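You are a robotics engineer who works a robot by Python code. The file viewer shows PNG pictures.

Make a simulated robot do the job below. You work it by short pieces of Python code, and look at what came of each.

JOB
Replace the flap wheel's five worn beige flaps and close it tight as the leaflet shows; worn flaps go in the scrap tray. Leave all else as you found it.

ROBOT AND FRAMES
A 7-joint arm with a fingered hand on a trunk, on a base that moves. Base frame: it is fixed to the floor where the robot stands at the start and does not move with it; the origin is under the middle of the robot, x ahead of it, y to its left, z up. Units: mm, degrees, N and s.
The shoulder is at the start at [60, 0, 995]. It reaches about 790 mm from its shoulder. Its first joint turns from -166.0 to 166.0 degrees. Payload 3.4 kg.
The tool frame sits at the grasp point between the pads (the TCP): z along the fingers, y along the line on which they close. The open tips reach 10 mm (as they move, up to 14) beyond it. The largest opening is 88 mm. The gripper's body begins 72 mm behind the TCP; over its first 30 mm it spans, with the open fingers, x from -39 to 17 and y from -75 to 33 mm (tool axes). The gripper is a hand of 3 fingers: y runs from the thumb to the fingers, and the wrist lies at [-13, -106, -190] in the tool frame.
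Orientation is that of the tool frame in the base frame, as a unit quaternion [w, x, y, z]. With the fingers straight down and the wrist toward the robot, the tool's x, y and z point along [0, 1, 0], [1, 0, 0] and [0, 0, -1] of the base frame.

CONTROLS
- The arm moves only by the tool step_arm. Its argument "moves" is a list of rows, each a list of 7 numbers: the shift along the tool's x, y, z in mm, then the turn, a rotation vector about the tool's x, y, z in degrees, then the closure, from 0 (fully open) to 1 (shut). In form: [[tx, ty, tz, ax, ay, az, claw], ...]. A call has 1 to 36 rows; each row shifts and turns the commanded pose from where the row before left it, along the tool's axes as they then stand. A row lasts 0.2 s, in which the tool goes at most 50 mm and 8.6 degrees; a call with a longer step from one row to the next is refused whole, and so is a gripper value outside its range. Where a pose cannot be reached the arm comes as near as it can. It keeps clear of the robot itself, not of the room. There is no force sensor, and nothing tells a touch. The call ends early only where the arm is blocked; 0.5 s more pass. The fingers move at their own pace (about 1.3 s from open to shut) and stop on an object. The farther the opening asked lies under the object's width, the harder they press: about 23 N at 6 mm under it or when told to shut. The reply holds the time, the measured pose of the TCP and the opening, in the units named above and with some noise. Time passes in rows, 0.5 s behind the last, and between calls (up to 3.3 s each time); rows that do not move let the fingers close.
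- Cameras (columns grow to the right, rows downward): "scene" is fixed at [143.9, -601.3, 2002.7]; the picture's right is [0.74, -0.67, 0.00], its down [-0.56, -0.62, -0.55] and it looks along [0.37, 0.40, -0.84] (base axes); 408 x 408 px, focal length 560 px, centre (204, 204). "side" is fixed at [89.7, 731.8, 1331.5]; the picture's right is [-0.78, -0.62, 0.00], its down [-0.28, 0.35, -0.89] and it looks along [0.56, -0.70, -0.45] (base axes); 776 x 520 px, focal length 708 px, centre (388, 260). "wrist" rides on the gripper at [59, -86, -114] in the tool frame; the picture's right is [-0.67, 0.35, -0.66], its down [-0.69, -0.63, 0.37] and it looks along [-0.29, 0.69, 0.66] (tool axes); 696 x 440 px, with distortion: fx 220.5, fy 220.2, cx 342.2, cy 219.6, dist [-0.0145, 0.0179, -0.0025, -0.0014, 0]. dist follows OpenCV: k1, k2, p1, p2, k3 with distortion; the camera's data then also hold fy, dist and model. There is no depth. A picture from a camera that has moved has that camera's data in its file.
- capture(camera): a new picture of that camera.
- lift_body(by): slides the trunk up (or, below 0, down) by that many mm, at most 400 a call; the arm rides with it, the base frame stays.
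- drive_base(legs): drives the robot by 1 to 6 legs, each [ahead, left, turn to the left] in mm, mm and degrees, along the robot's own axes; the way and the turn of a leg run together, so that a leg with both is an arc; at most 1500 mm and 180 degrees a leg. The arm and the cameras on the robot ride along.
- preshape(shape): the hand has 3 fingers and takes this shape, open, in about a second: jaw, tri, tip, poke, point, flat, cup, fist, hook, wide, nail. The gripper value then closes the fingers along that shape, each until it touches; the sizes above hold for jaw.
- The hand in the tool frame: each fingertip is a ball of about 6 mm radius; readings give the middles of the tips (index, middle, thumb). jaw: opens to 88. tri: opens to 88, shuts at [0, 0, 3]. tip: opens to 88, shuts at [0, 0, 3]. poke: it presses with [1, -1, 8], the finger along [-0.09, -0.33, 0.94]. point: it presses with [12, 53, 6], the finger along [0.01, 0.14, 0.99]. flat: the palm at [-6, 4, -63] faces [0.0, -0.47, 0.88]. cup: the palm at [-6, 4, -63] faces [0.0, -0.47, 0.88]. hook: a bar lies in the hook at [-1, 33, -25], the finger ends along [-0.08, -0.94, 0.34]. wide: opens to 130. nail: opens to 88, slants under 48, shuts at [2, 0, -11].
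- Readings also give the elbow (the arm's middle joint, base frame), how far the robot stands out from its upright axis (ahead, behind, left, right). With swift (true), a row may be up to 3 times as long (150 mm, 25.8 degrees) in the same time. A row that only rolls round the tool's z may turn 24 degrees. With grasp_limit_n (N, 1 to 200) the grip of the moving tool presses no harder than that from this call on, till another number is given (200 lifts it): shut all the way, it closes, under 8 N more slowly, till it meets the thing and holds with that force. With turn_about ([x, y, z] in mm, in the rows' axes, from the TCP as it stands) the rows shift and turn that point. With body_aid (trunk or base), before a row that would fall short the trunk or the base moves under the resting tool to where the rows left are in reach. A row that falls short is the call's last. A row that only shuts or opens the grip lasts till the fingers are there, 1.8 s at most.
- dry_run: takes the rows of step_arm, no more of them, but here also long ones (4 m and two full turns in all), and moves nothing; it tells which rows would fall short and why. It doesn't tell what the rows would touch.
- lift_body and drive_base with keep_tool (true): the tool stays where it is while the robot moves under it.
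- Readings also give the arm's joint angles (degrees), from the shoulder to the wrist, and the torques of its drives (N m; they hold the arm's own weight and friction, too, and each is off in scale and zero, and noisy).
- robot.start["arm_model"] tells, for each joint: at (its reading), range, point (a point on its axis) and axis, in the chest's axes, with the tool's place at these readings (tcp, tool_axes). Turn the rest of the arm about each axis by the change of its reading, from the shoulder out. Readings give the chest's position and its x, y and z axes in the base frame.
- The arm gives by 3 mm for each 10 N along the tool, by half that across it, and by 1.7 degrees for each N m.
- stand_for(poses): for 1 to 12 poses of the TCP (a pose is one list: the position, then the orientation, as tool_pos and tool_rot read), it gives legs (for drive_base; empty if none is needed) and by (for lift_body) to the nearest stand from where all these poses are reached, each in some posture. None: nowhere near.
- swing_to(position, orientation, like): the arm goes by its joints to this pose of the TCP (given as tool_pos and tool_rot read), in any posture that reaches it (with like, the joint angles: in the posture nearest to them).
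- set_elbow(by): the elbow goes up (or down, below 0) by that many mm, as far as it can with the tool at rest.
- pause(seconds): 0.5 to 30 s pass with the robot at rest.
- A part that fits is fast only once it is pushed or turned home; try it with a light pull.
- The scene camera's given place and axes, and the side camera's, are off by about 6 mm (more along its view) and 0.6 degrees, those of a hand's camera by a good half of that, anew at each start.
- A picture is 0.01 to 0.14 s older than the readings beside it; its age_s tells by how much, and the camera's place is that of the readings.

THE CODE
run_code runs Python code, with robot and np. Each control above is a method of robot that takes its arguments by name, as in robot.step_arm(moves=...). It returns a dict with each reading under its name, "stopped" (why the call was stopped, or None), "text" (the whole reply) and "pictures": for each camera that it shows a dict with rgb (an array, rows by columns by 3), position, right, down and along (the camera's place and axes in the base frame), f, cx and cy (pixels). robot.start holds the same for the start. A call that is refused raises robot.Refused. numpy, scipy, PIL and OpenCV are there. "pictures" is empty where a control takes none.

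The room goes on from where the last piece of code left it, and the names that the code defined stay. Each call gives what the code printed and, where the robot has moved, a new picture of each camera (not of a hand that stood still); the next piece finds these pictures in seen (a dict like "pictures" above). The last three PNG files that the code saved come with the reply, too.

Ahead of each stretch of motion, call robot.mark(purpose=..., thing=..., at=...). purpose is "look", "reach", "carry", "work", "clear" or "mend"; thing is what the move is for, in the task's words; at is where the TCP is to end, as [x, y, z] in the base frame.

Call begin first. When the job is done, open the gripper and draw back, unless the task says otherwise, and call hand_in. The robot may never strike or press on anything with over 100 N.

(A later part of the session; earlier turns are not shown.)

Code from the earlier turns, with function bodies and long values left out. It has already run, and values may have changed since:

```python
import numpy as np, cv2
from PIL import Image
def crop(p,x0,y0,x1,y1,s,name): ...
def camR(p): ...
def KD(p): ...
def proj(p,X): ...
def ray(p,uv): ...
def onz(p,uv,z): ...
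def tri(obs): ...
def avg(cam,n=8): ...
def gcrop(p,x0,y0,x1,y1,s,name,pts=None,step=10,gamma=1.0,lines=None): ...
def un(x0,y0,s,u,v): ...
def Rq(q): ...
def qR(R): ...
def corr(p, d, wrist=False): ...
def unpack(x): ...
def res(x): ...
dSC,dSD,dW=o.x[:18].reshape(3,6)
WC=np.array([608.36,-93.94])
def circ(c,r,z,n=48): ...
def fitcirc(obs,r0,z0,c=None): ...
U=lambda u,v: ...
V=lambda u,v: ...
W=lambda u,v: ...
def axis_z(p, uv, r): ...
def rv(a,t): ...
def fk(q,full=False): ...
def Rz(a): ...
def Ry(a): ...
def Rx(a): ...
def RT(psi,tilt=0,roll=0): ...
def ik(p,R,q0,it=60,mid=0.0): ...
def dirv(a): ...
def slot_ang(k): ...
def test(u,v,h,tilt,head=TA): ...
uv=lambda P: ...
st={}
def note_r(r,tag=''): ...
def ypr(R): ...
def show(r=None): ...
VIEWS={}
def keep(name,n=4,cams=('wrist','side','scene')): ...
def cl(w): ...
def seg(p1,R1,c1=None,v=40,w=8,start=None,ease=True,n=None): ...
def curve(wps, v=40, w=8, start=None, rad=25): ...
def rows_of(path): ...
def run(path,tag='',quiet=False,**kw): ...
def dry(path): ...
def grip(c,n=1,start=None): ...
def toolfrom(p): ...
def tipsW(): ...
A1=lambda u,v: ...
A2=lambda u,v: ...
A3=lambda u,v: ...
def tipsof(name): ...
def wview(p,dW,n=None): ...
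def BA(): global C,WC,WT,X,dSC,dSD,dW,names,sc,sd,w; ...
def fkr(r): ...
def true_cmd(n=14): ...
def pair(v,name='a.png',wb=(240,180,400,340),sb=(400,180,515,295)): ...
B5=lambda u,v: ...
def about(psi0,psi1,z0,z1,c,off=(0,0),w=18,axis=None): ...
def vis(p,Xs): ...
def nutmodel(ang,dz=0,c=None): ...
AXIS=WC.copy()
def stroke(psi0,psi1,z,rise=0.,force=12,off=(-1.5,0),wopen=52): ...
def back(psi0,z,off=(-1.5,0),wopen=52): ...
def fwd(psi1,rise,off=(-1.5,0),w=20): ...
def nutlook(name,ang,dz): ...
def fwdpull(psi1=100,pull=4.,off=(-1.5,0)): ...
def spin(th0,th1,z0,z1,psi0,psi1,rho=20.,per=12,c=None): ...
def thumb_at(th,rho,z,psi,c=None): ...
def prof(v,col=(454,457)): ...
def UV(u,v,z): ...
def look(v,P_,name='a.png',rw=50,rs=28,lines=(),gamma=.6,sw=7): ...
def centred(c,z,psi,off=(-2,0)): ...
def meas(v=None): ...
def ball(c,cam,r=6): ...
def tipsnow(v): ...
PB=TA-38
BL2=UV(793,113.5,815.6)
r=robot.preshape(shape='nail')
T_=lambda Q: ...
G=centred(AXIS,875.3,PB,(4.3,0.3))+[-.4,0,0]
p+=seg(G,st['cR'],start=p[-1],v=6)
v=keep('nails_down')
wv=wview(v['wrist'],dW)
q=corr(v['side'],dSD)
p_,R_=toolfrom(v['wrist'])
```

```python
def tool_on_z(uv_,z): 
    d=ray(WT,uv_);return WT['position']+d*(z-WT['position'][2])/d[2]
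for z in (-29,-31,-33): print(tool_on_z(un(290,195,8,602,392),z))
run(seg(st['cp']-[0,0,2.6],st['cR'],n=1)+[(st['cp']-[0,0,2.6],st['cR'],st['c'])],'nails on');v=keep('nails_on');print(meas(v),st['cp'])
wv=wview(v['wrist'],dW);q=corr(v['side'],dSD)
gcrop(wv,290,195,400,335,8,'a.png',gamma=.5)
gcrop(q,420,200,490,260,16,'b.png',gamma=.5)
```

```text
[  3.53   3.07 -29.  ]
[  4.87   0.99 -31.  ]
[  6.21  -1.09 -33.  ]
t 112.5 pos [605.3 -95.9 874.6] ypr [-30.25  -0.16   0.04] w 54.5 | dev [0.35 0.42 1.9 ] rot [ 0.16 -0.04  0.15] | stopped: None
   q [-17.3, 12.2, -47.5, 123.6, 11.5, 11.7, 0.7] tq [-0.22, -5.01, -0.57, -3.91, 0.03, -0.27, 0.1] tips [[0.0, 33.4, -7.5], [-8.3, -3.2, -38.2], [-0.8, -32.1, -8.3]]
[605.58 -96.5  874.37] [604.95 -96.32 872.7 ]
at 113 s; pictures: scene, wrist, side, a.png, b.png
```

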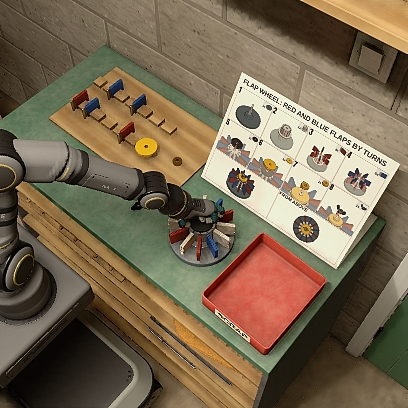

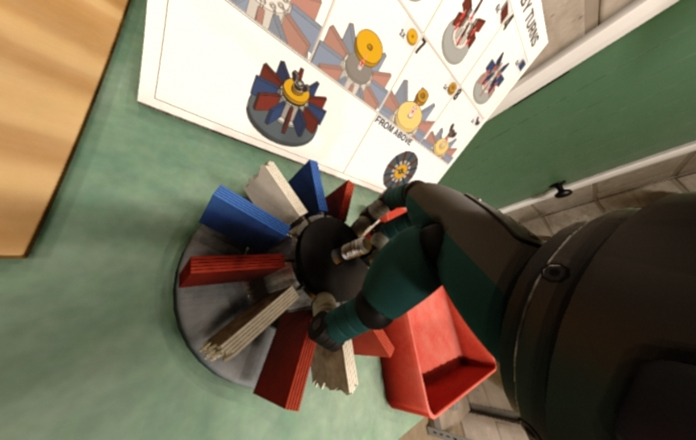

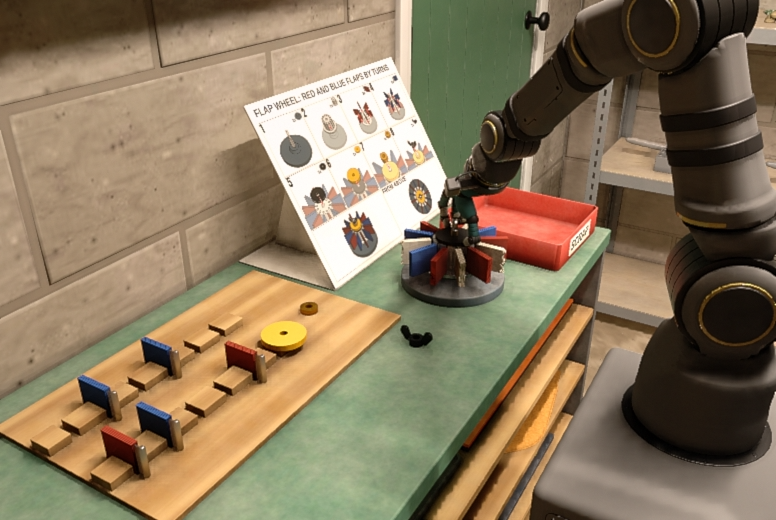

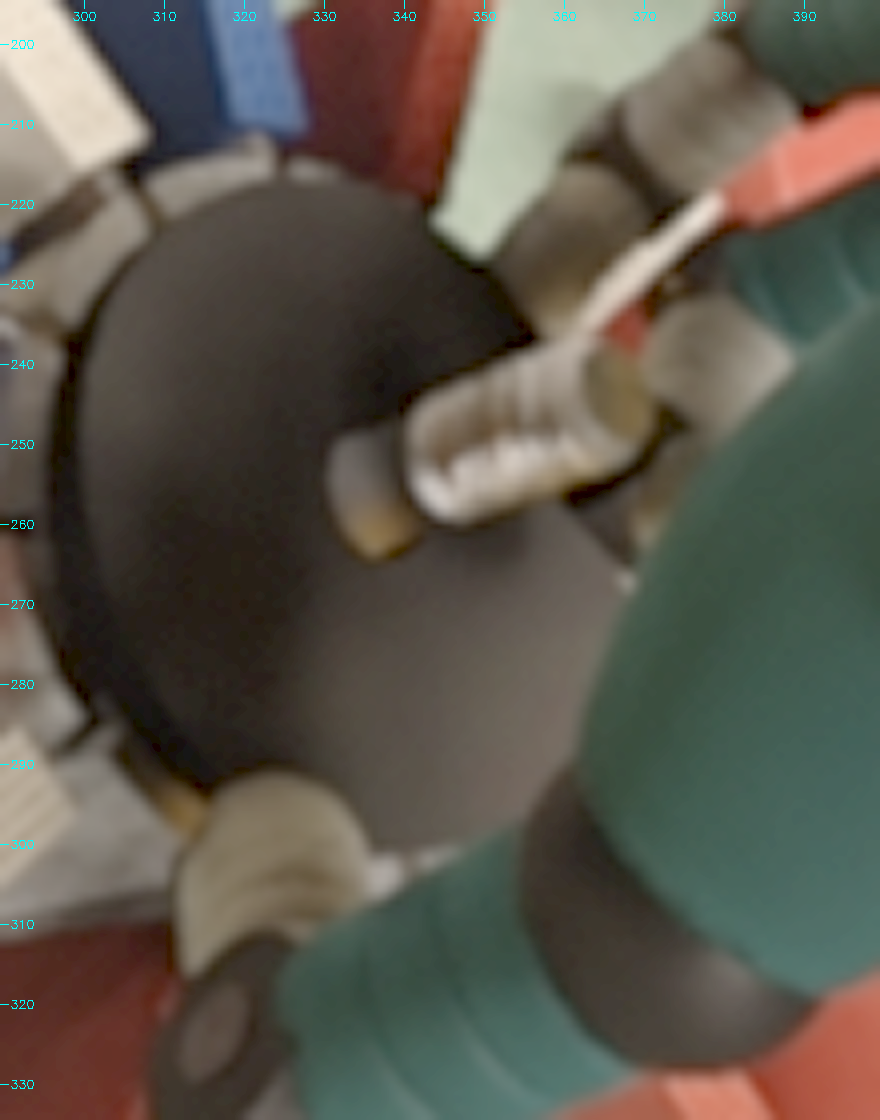

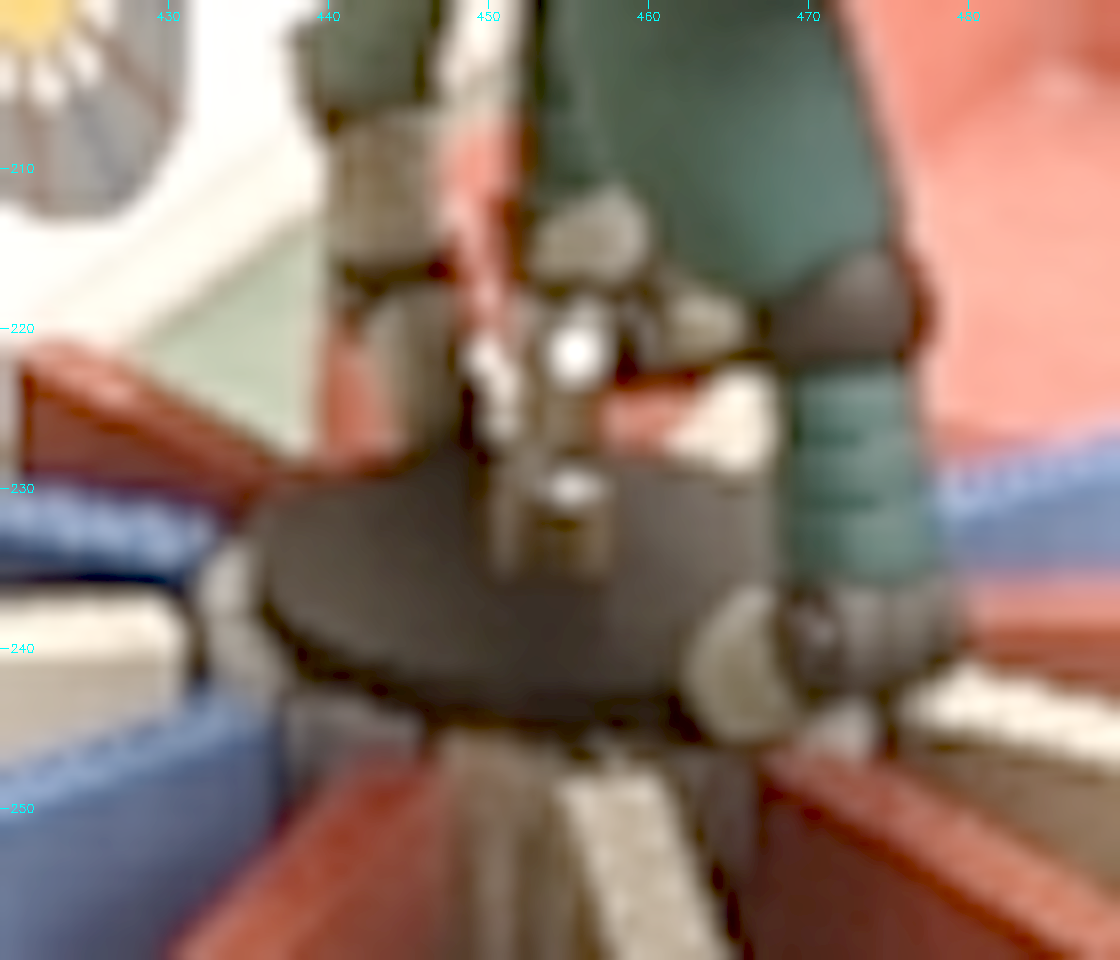

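```python
P_=st['cp']-[0,0,.8]
p=[(P_,st['cR'],st['c']),(P_,st['cR'],1.)]+[(P_+[0,0,z],st['cR'],1.) for z in (6,14,21)]
run(p,'nail lift',grasp_limit_n=5);v=keep('nail_lift');print(meas(v),st['cp'])
wv=wview(v['wrist'],dW);q=corr(v['side'],dSD)
gcrop(wv,270,195,400,335,8,'a.png',gamma=.5)
gcrop(q,420,195,490,255,16,'b.png',gamma=.5)
```

```text
t 114.1 pos [604.3 -96.7 893.5] ypr [-30.1   -0.16   0.04] w 43.3 | dev [-0.65 -0.38  0.6 ] rot [ 0.16 -0.04  0.3 ] | stopped: None
   q [-23.9, 9.6, -54.0, 122.8, 5.5, 15.0, 5.8] tq [-0.56, -5.18, -1.37, -4.68, -0.07, -0.49, 0.06] tips [[0.1, 28.2, -10.9], [-7.8, -2.6, -40.1], [1.3, -29.8, -10.7]]
[605.13 -96.97 893.15] [604.95 -96.32 892.9 ]
at 116 s; pictures: scene, wrist, side, a.png, b.png
```

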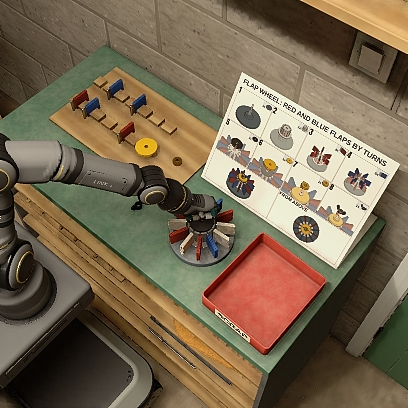

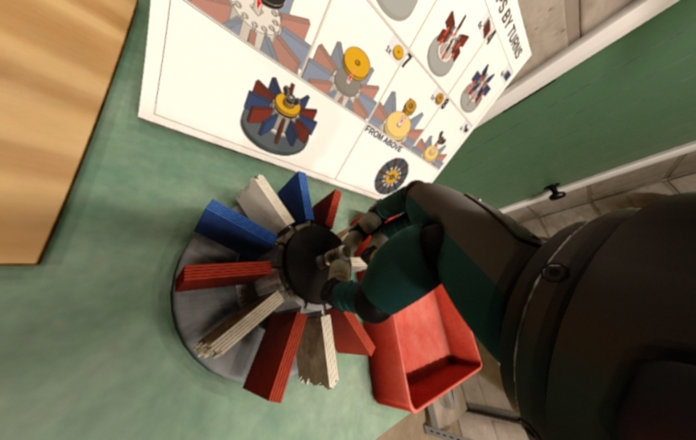

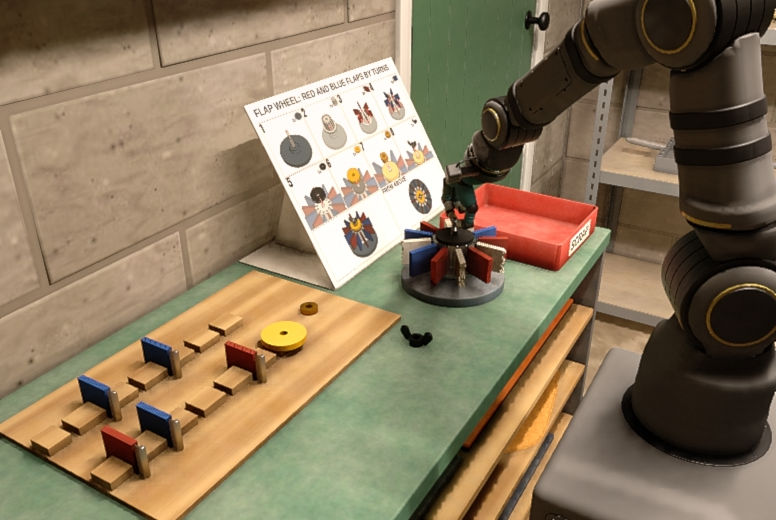

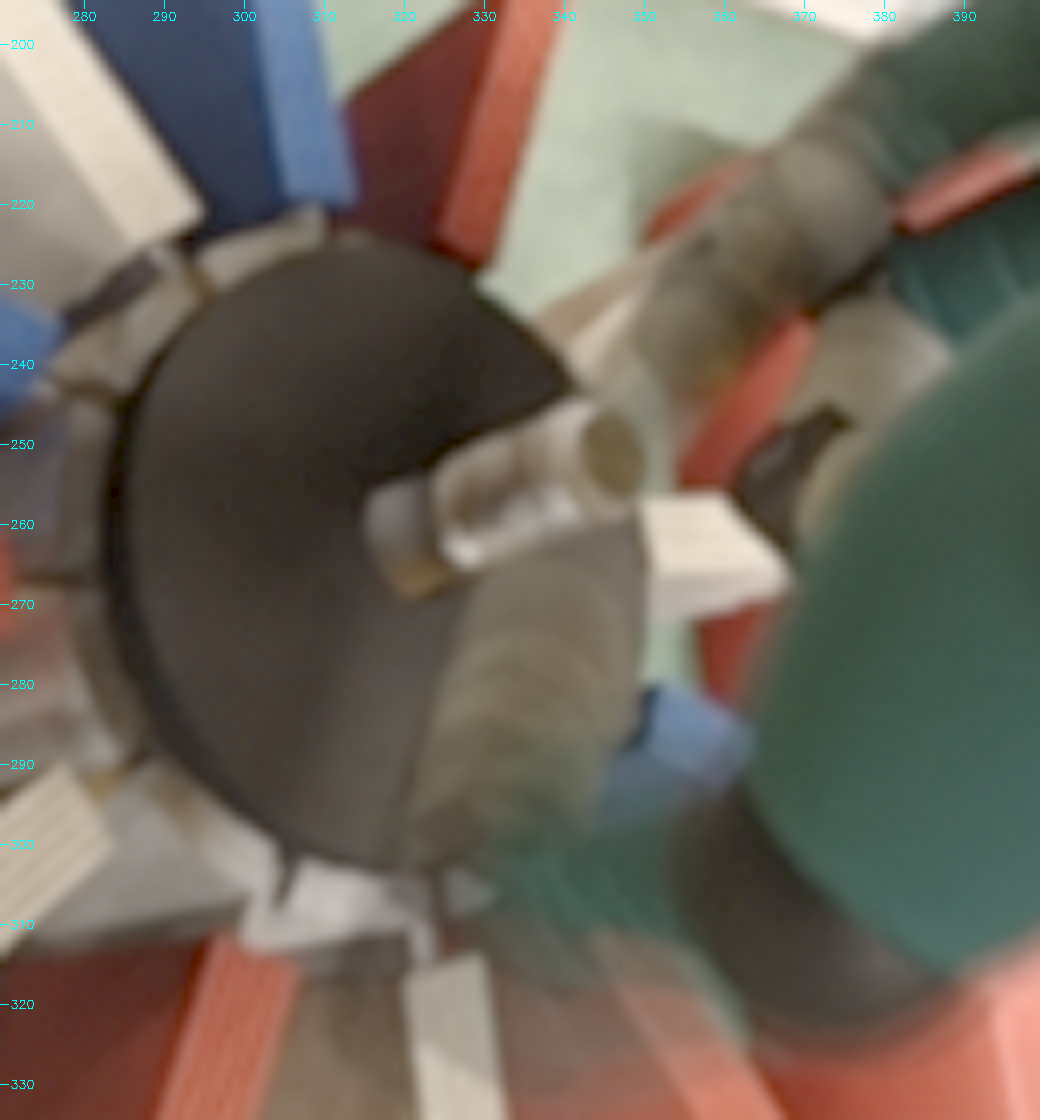

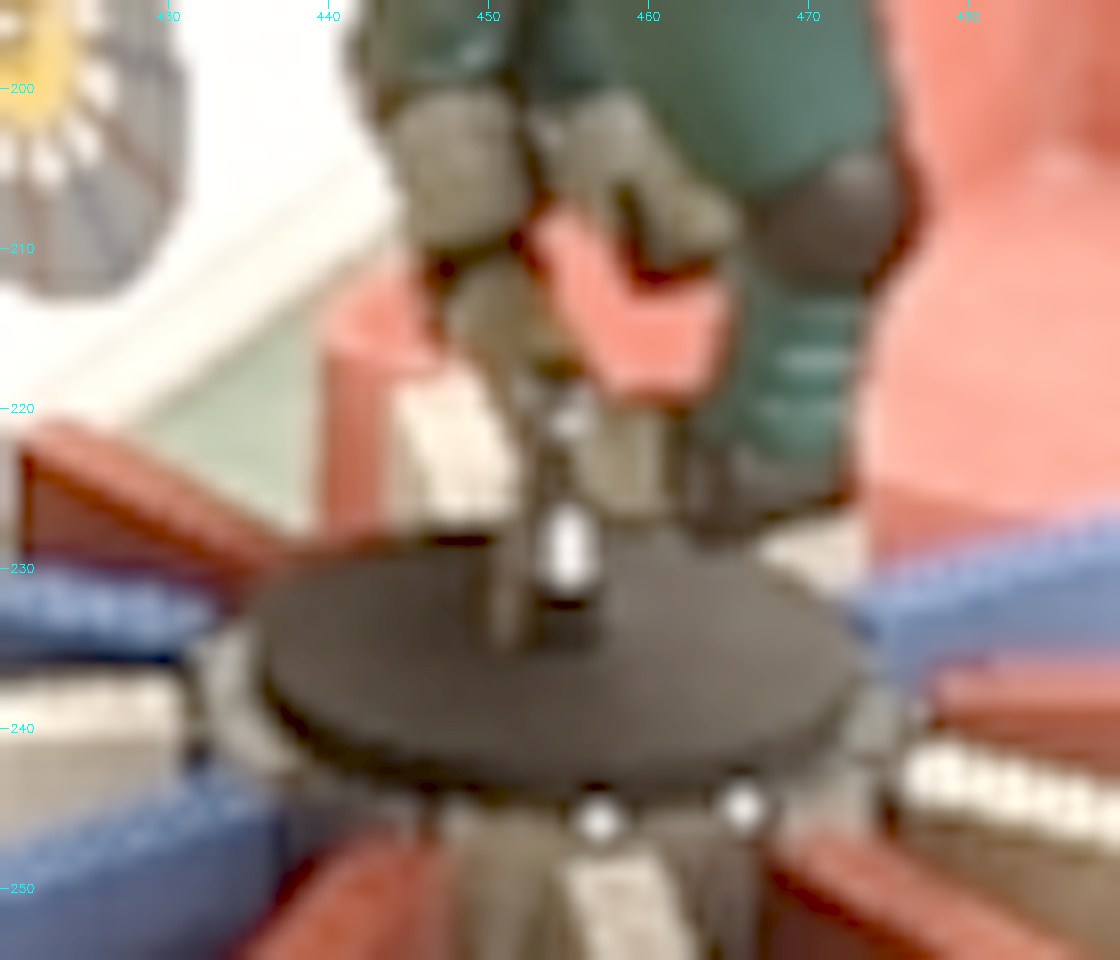

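```python
robot.mark(purpose='mend',thing='black washer',at=G.tolist())
P_=G*[1,1,0]+[0,0,872.3]
p=grip(cl(54));p+=seg(P_,st['cR'],start=p[-1],v=7);p+=grip(cl(54),1,p[-1])
run(p,'nails on 2',grasp_limit_n=9)
run(grip(1.,5),'nail shut');v=keep('nail_shut',2);print(meas(v),st['cp'])
wv=wview(v['wrist'],dW);q=corr(v['side'],dSD)
gcrop(wv,290,195,400,335,8,'a.png',gamma=.5)
gcrop(q,420,200,490,260,16,'b.png',gamma=.5)
```

```text
t 118.1 pos [606.8 -96.6 873.6] ypr [-30.1   -0.16   0.04] w 54.6 | dev [ 1.85 -0.28  1.3 ] rot [ 0.16 -0.04  0.3 ] | stopped: None
   q [-17.0, 12.2, -47.2, 123.7, 11.6, 11.6, 0.6] tq [-0.19, -5.77, -1.18, -4.09, -0.05, -0.48, 0.08] tips [[0.8, 32.7, -6.7], [-7.8, -2.6, -40.1], [0.3, -33.7, -8.3]]
t 119.8 pos [605.5 -97.2 872.6] ypr [-30.25  -0.04  -0.16] w 49.6 | dev [ 0.55 -0.88  0.3 ] rot [-0.04 -0.16  0.15] | stopped: None
   q [-17.2, 12.1, -47.4, 123.8, 11.5, 11.3, 0.7] tq [-1.1, -5.33, -0.64, -3.85, -0.03, -0.31, 0.14] tips [[0.0, 30.6, -10.3], [-6.4, -3.5, -46.8], [0.0, -31.2, -10.1]]
[605.49 -97.21 873.77] [604.95 -96.32 872.3 ]
at 120 s; pictures: scene, wrist, side, a.png, b.png
```

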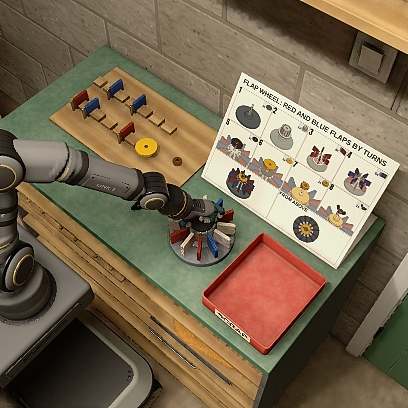

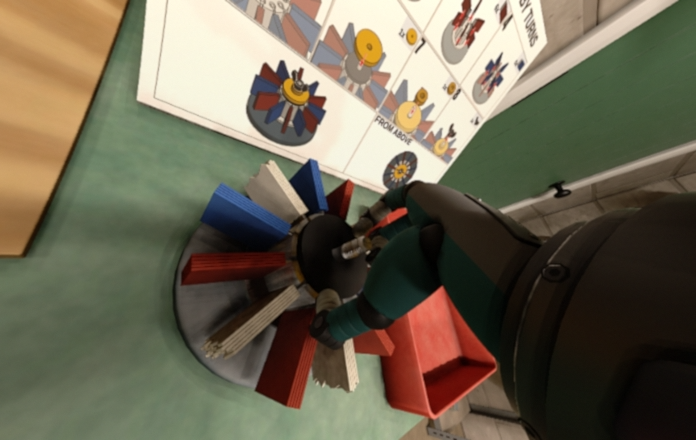

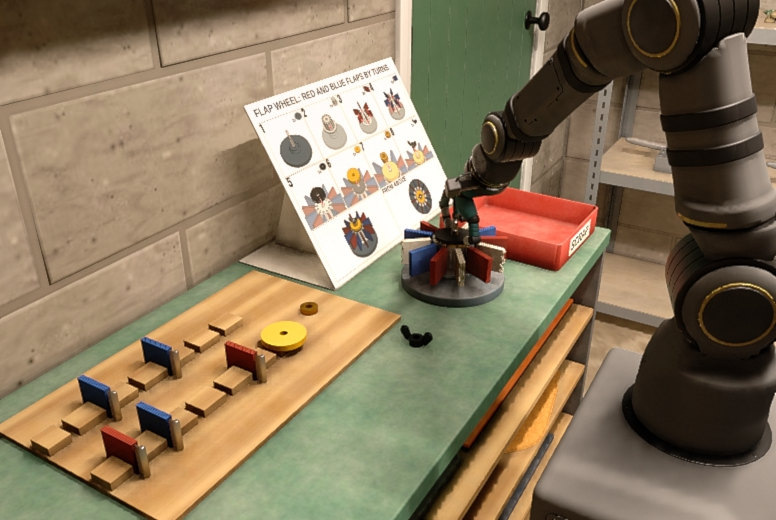

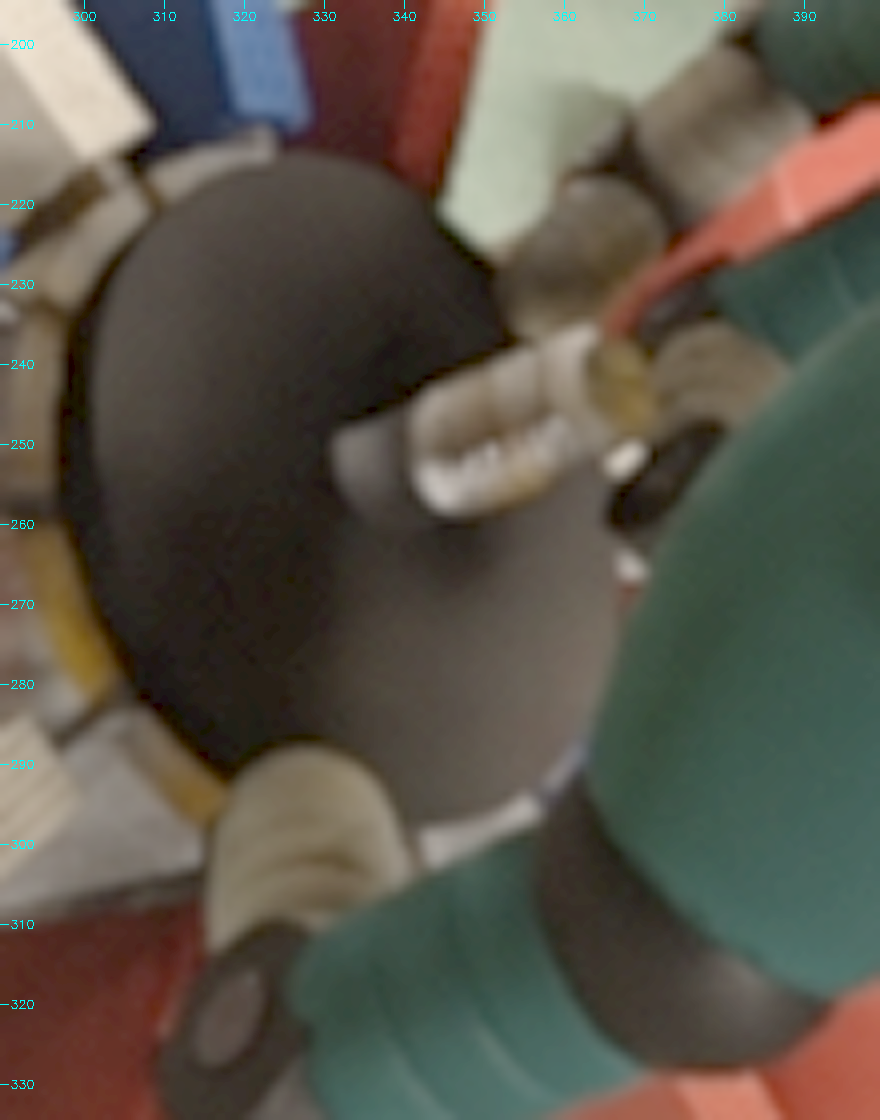

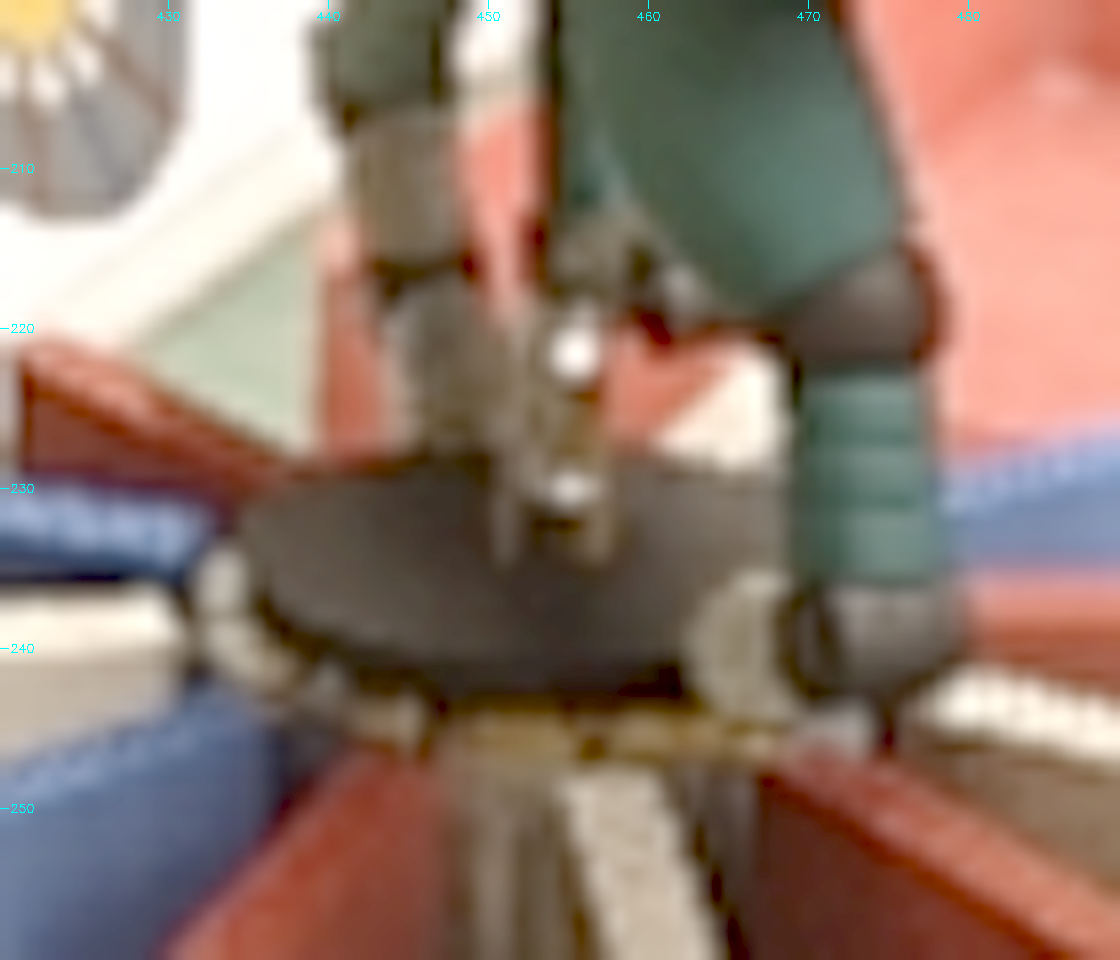

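```python
robot.mark(purpose='carry',thing='black washer',at=centred(BL2,818,PB).tolist())
run(seg(st['cp']+[0.3,-.3,19],st['cR'],v=6),'washer up 2');v=keep('washer_up2',2);print(meas(v),st['cp'])
wv=wview(v['wrist'],dW);q=corr(v['side'],dSD)
gcrop(wv,270,195,400,335,8,'a.png',gamma=.5)
gcrop(q,420,195,490,255,16,'b.png',gamma=.5)
```

```text
t 121.2 pos [604.8 -97.  891.6] ypr [-30.25  -0.1   -0.06] w 49.1 | dev [-0.45 -0.38  0.3 ] rot [ 0.06 -0.1   0.15] | stopped: None
   q [-22.9, 9.8, -53.1, 122.8, 6.2, 14.7, 5.2] tq [-0.69, -5.78, -1.08, -4.84, -0.06, -0.51, 0.13] tips [[-0.2, 28.6, -9.7], [-7.2, -2.4, -48.3], [-0.7, -29.5, -9.9]]
[605.03 -97.13 891.51] [605.25 -96.62 891.3 ]
at 121 s; pictures: scene, wrist, side, a.png, b.png
```

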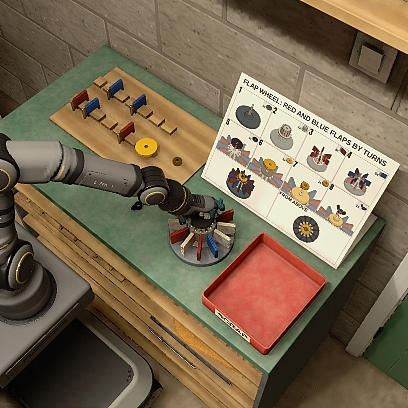

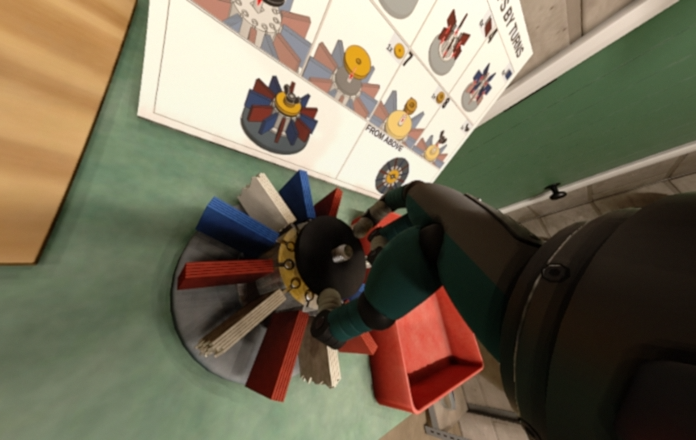

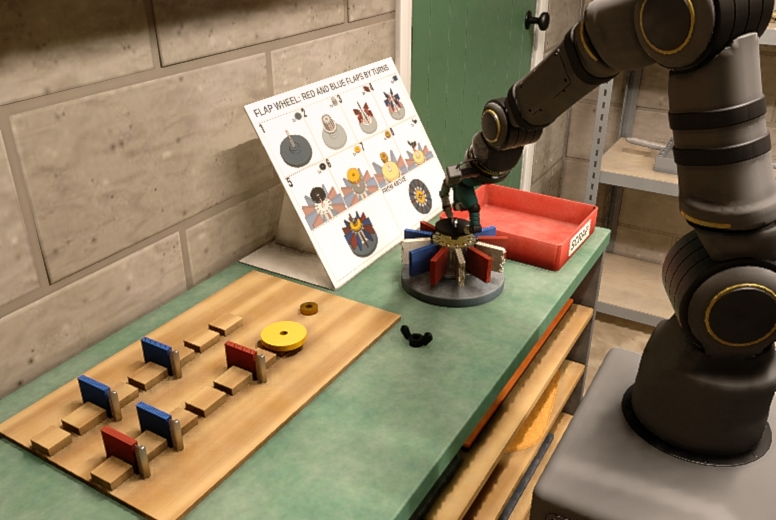

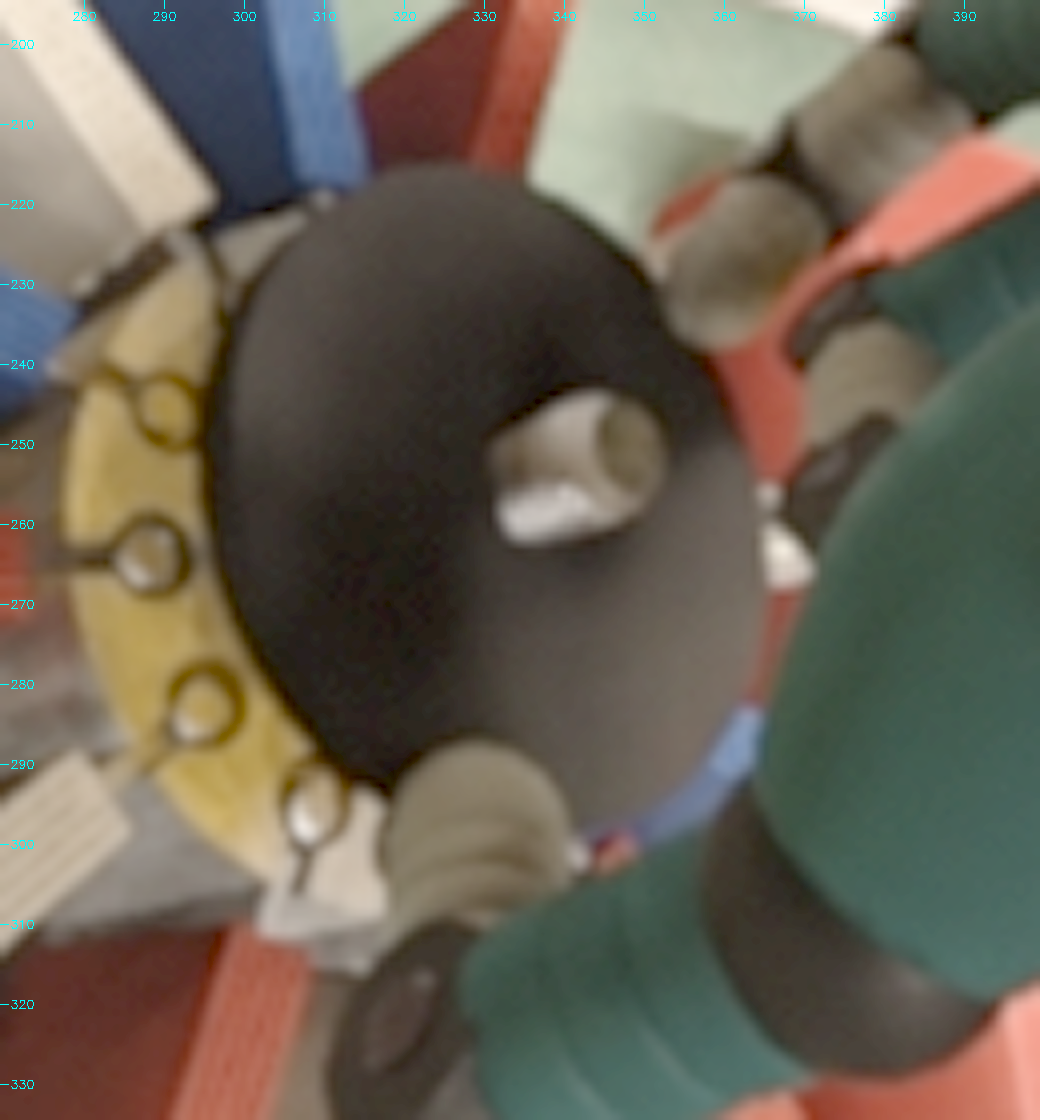

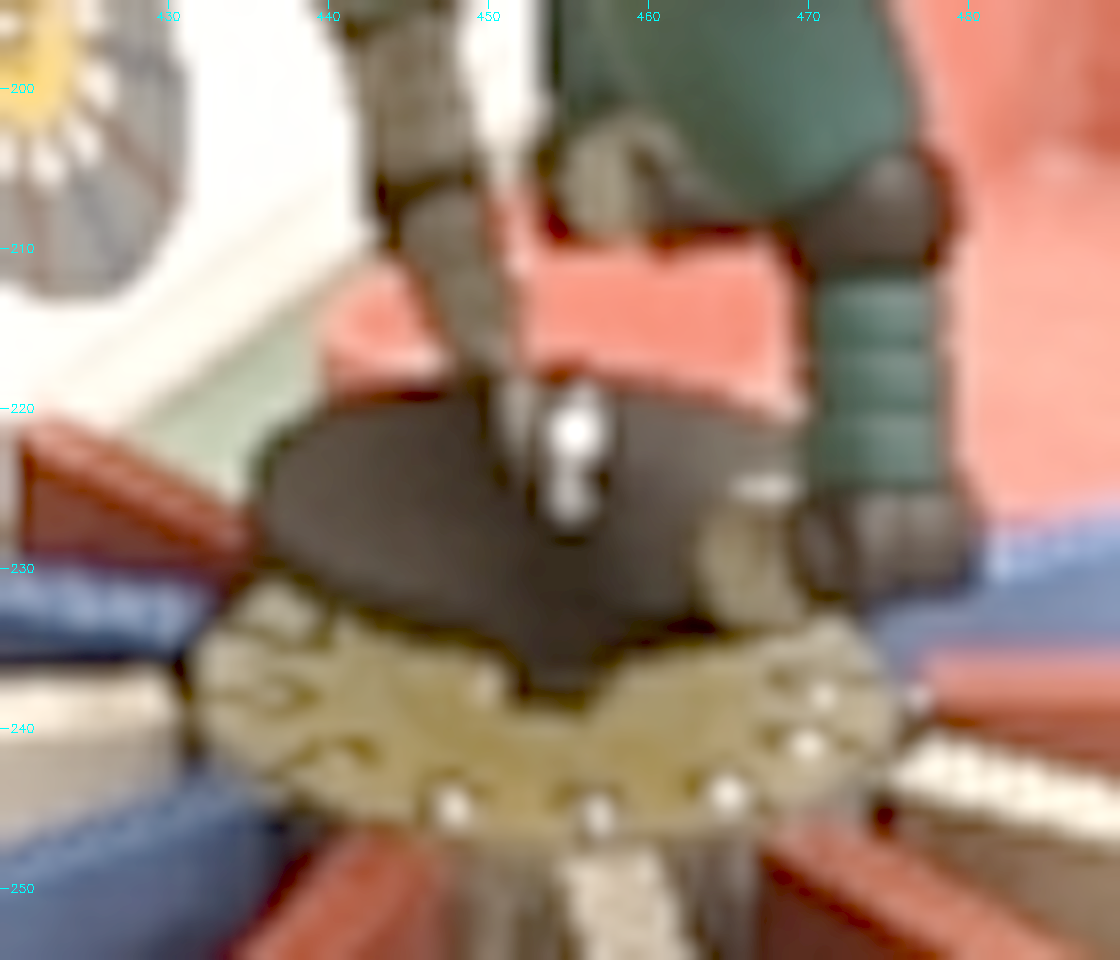

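```python
r=robot.pause(seconds=1.5);note_r(r,'pause');show();v2=keep('washer_up3',2)
a=gcrop(v['wrist'],285,205,385,315,7,None,gamma=.5);b=gcrop(v2['wrist'],285,205,385,315,7,None,gamma=.5);Image.fromarray(np.hstack([a,b])).save('a.png')
for vv in (VIEWS['nail_shut'],v,v2):
    print(vv['wrist']['rgb'][252,290:304,0],vv['wrist']['rgb'][210:220,328,2],vv['side']['rgb'][216:223,444,0],vv['side']['rgb'][230:238,445,0])
```

```text
t 122.7 pos [604.7 -97.  891.5] ypr [-30.1   -0.16   0.04] w 49.4 | dev [-0.55 -0.38  0.2 ] rot [ 0.16 -0.04  0.3 ] | stopped: None
   q [-23.0, 9.8, -53.1, 122.8, 6.1, 14.7, 5.2] tq [-0.41, -5.31, -0.89, -4.69, -0.05, -0.54, 0.11] tips [[-0.2, 28.6, -9.7], [-7.2, -2.4, -48.3], [-0.7, -29.5, -9.9]]
[38 40 42 44 46 42 27  9  4  4  4  7 16 18] [29 14  8  8 16 20 20 18 18 17] [ 26  17  20  50  91 100 120] [18 18 19 20 22 24 28 29]
[94 91 92 86 54 20 10  8  9 13 16 16 16 16] [ 6  4  4  6  8 15 20 21 20 20] [243 240 138  49  28  26  24] [ 32  31  21  18  21  58 102 106]
[90 88 91 84 49 16  9  8 10 13 16 18 17 16] [ 5  4  5  5  8 13 18 19 19 19] [243 240 128  40  30  27  28] [ 32  30  19  16  22  60 101 103]
at 123 s; pictures: scene, wrist, side, a.png
```

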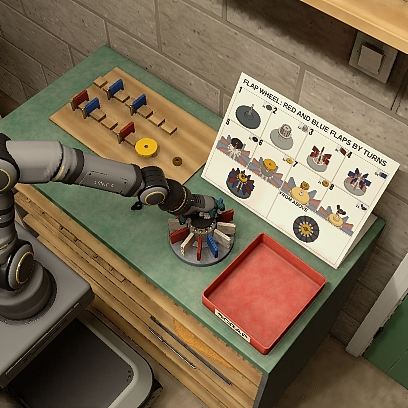

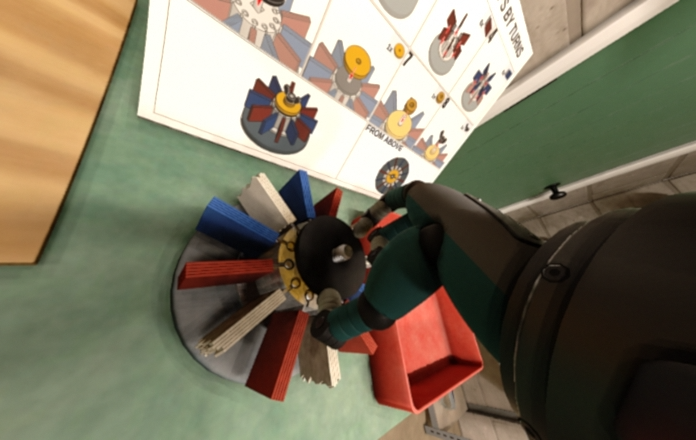

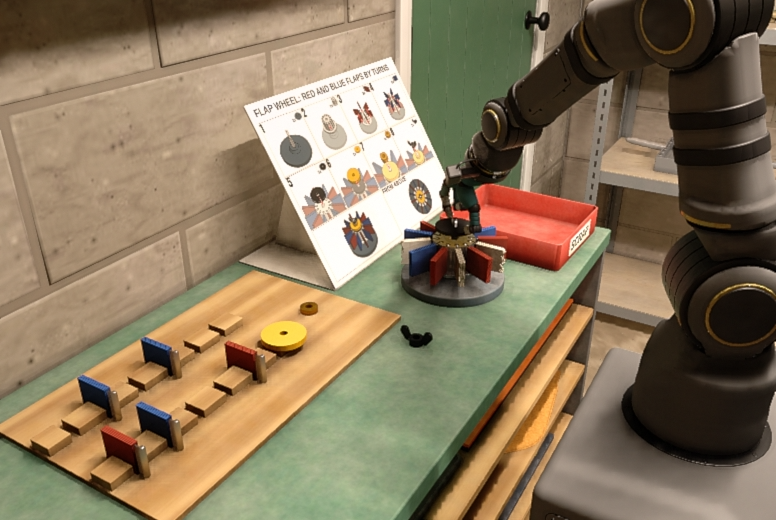

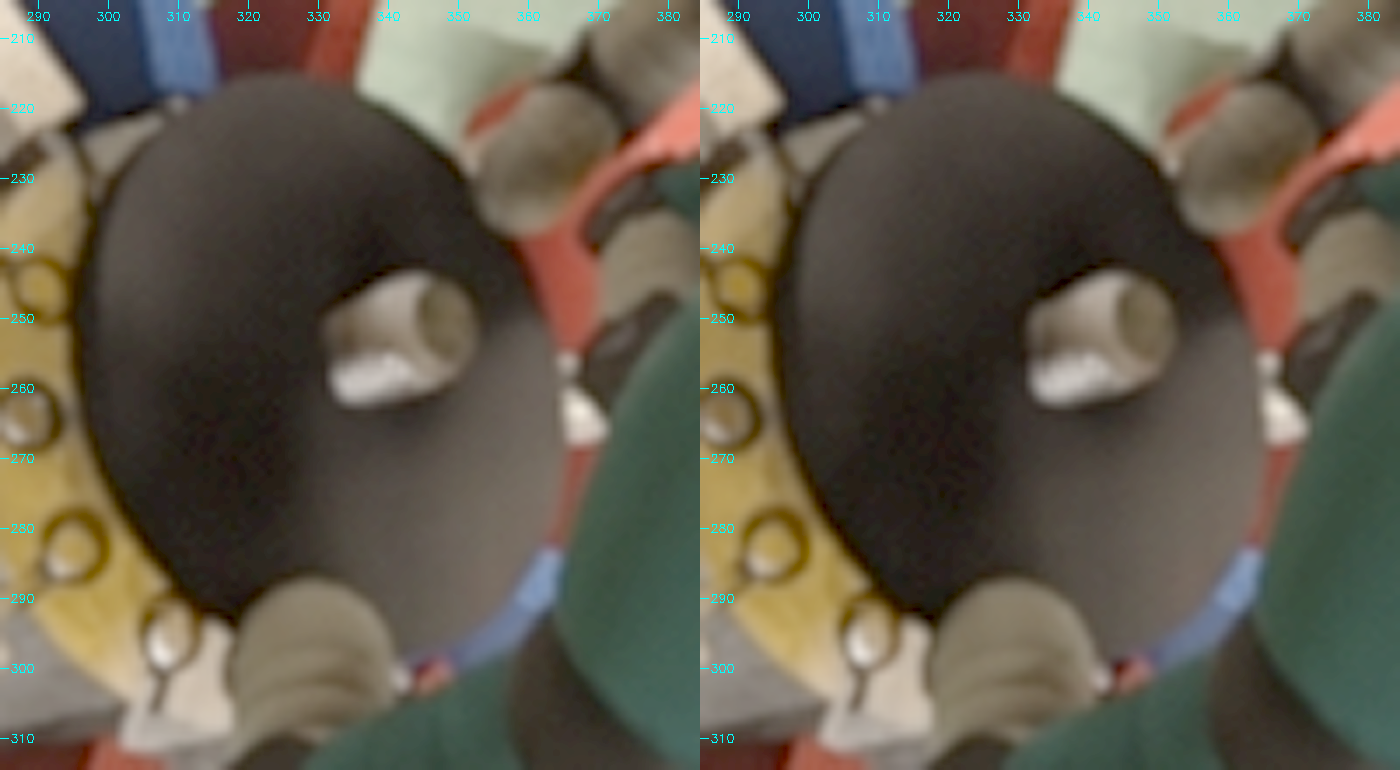

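```python
run(seg(st['cp']+[0,0,25],st['cR'],v=6),'washer off');v=keep('washer_off',2);print(meas(v),st['cp'])
look(v,st['cp'],'b.png',rw=70,rs=35,gamma=.5)
WP=centred(BL2,822,PB,(4.5,0))
if 45<st['r']['grip_width']<52:
    p=curve([(st['cp']+[0,0,10],(PB,0),1.),(WP*[1,1,0]+[-15,-20,905],(PB,0),1.),(WP+[0,0,18],(PB,0),1.)],v=32,rad=40)
    p+=seg(WP,RT(PB),start=p[-1],v=8);dry(p)
    run(p,'washer down');v=keep('washer_down',2);print(meas(v),st['cp']);look(v,st['cp'],rw=70,rs=35,gamma=.5)
```

```text
t 124.5 pos [606.1 -96.5 918.4] ypr [-30.1   -0.16   0.04] w 48.9 | dev [0.85 0.12 2.1 ] rot [ 0.16 -0.04  0.3 ] | stopped: None
   q [-32.9, 7.0, -62.9, 120.8, 1.1, 19.3, 9.1] tq [-0.73, -3.79, -1.15, -4.87, -0.01, -0.51, 0.01] tips [[-0.2, 28.6, -9.7], [-7.2, -2.4, -48.3], [-0.7, -31.3, -9.9]]
[605.83 -97.17 916.72] [605.25 -96.62 916.3 ]
every row is in reach
fingertips at the last pose, as now bent (base frame): [[794.0, 199.0, 832.0], [763.0, 209.0, 870.0], [742.0, 230.0, 832.0]]
t 129.1 pos [769.3 213.1 822.2] ypr [-30.1  -0.   -0. ] w 45.9 | dev [ 0.55 -0.4   0.2 ] rot [0.  0.  0.3] | stopped: None
   q [-41.1, 59.2, -45.4, 69.0, 10.5, 39.5, 52.2] tq [0.05, -13.23, -4.59, -3.56, -0.23, -0.4, 0.02] tips [[0.5, 29.7, -10.4], [-7.1, -2.7, -49.3], [1.0, -28.7, -10.0]]
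[769.77 213.53 821.86] [768.75 213.5  822.  ]
at 129 s; pictures: scene, wrist, side, b.png, a.png
```

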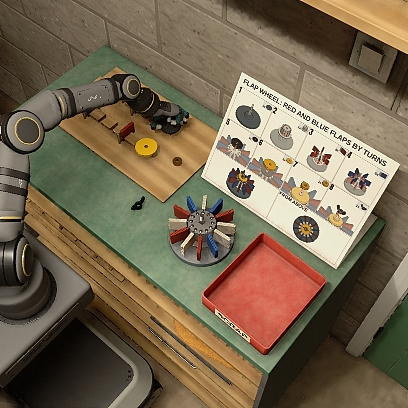

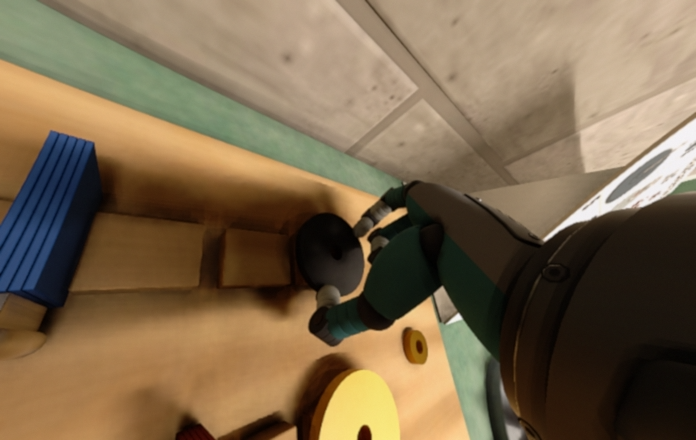

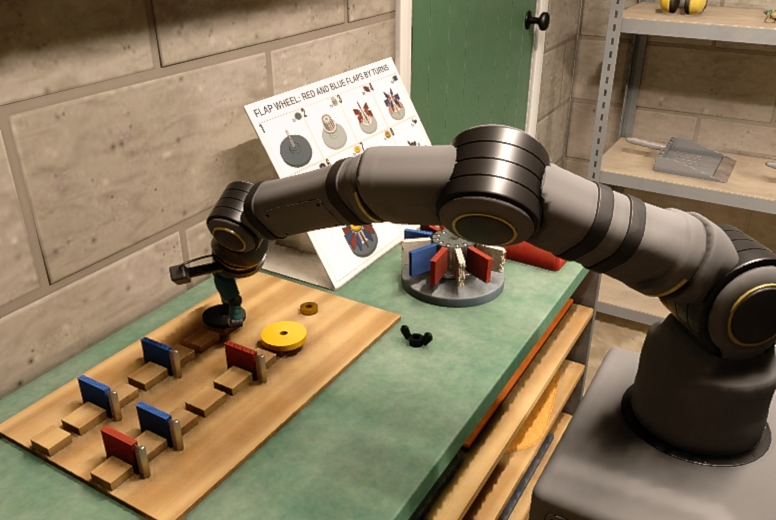

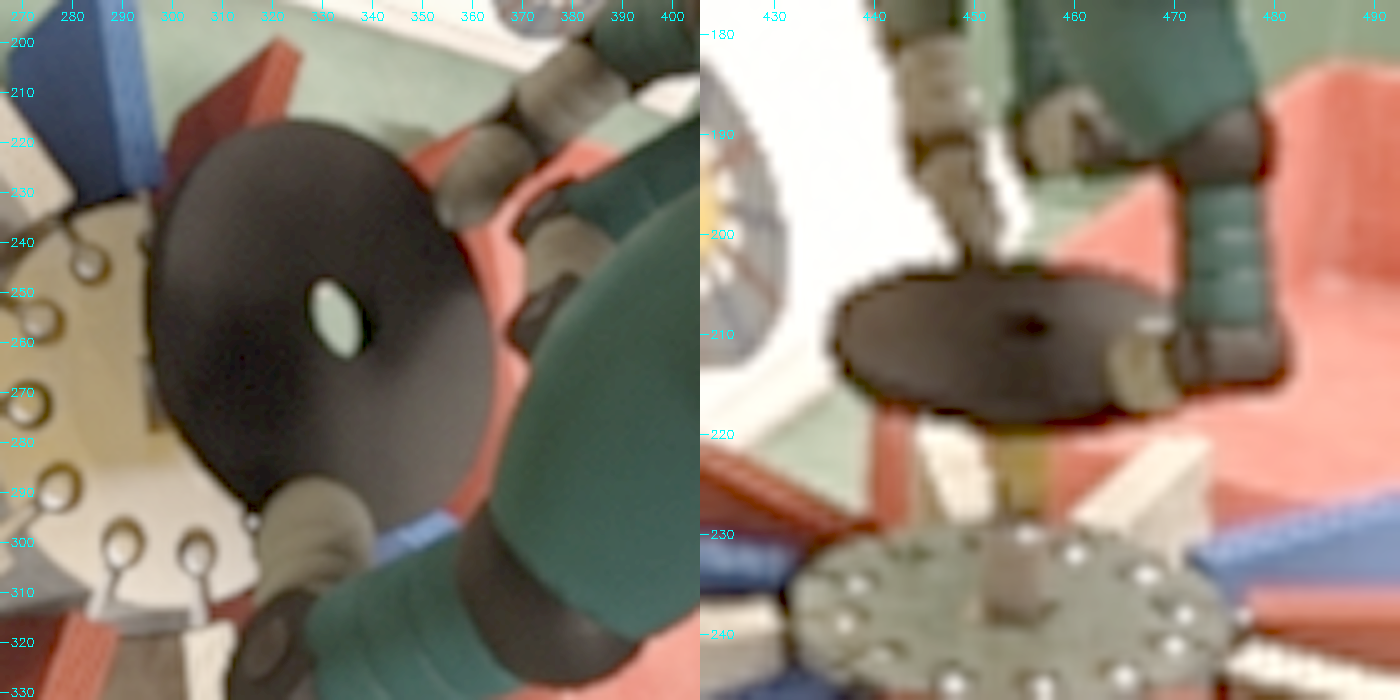

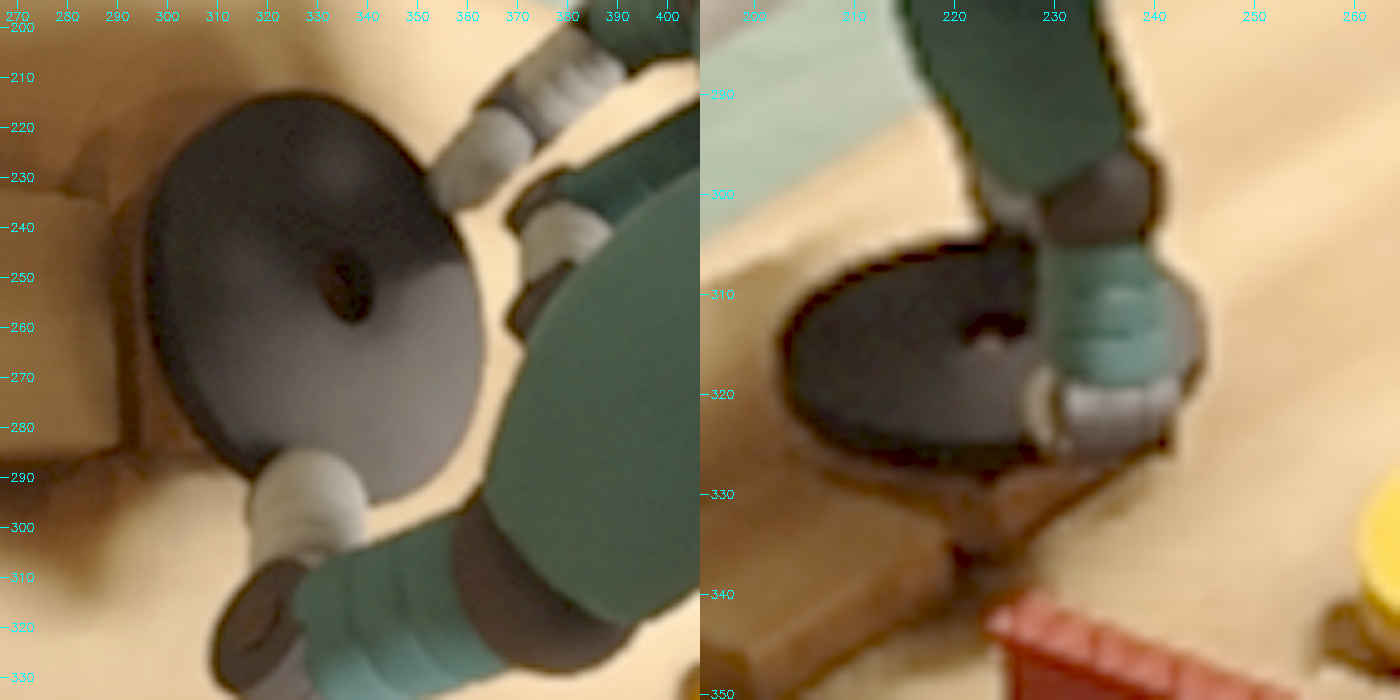

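```python
def lookpix(v,P_,rw,rs,sw=7):
    wv=wview(v['wrist'],dW);q=corr(v['side'],dSD);o=[]
    for c,r_ in ((wv,rw),(q,rs)):
        s=int(round(100*sw/(2*r_)));u_,v_=proj(c,P_)[0];o.append((c,max(0,int(round(u_-r_))),max(0,int(round(v_-r_))),s,(int(round(u_+r_))-max(0,int(round(u_-r_))))*s))
    return (lambda a,b:(o[0][0],un(o[0][1],o[0][2],o[0][3],a,b))),(lambda a,b:(o[1][0],un(o[1][1],o[1][2],o[1][3],a-o[0][4],b)))
fw,fs=lookpix(v,st['cp'],70,35)
Q,e=tri([fw(345,286),fs(993,330)]);print('washer top centre',uv(Q),e)
q=corr(v['side'],dSD);wv=wview(v['wrist'],dW)
gcrop(q,255,295,325,360,14,'a.png');gcrop(wv,300,320,440,440,8,'b.png')
```

```text
washer top centre [799.06 111.75 823.94] [array([-0.04, -0.01]), array([ 0.01, -0.01])]
at 129 s; pictures: a.png, b.png
```

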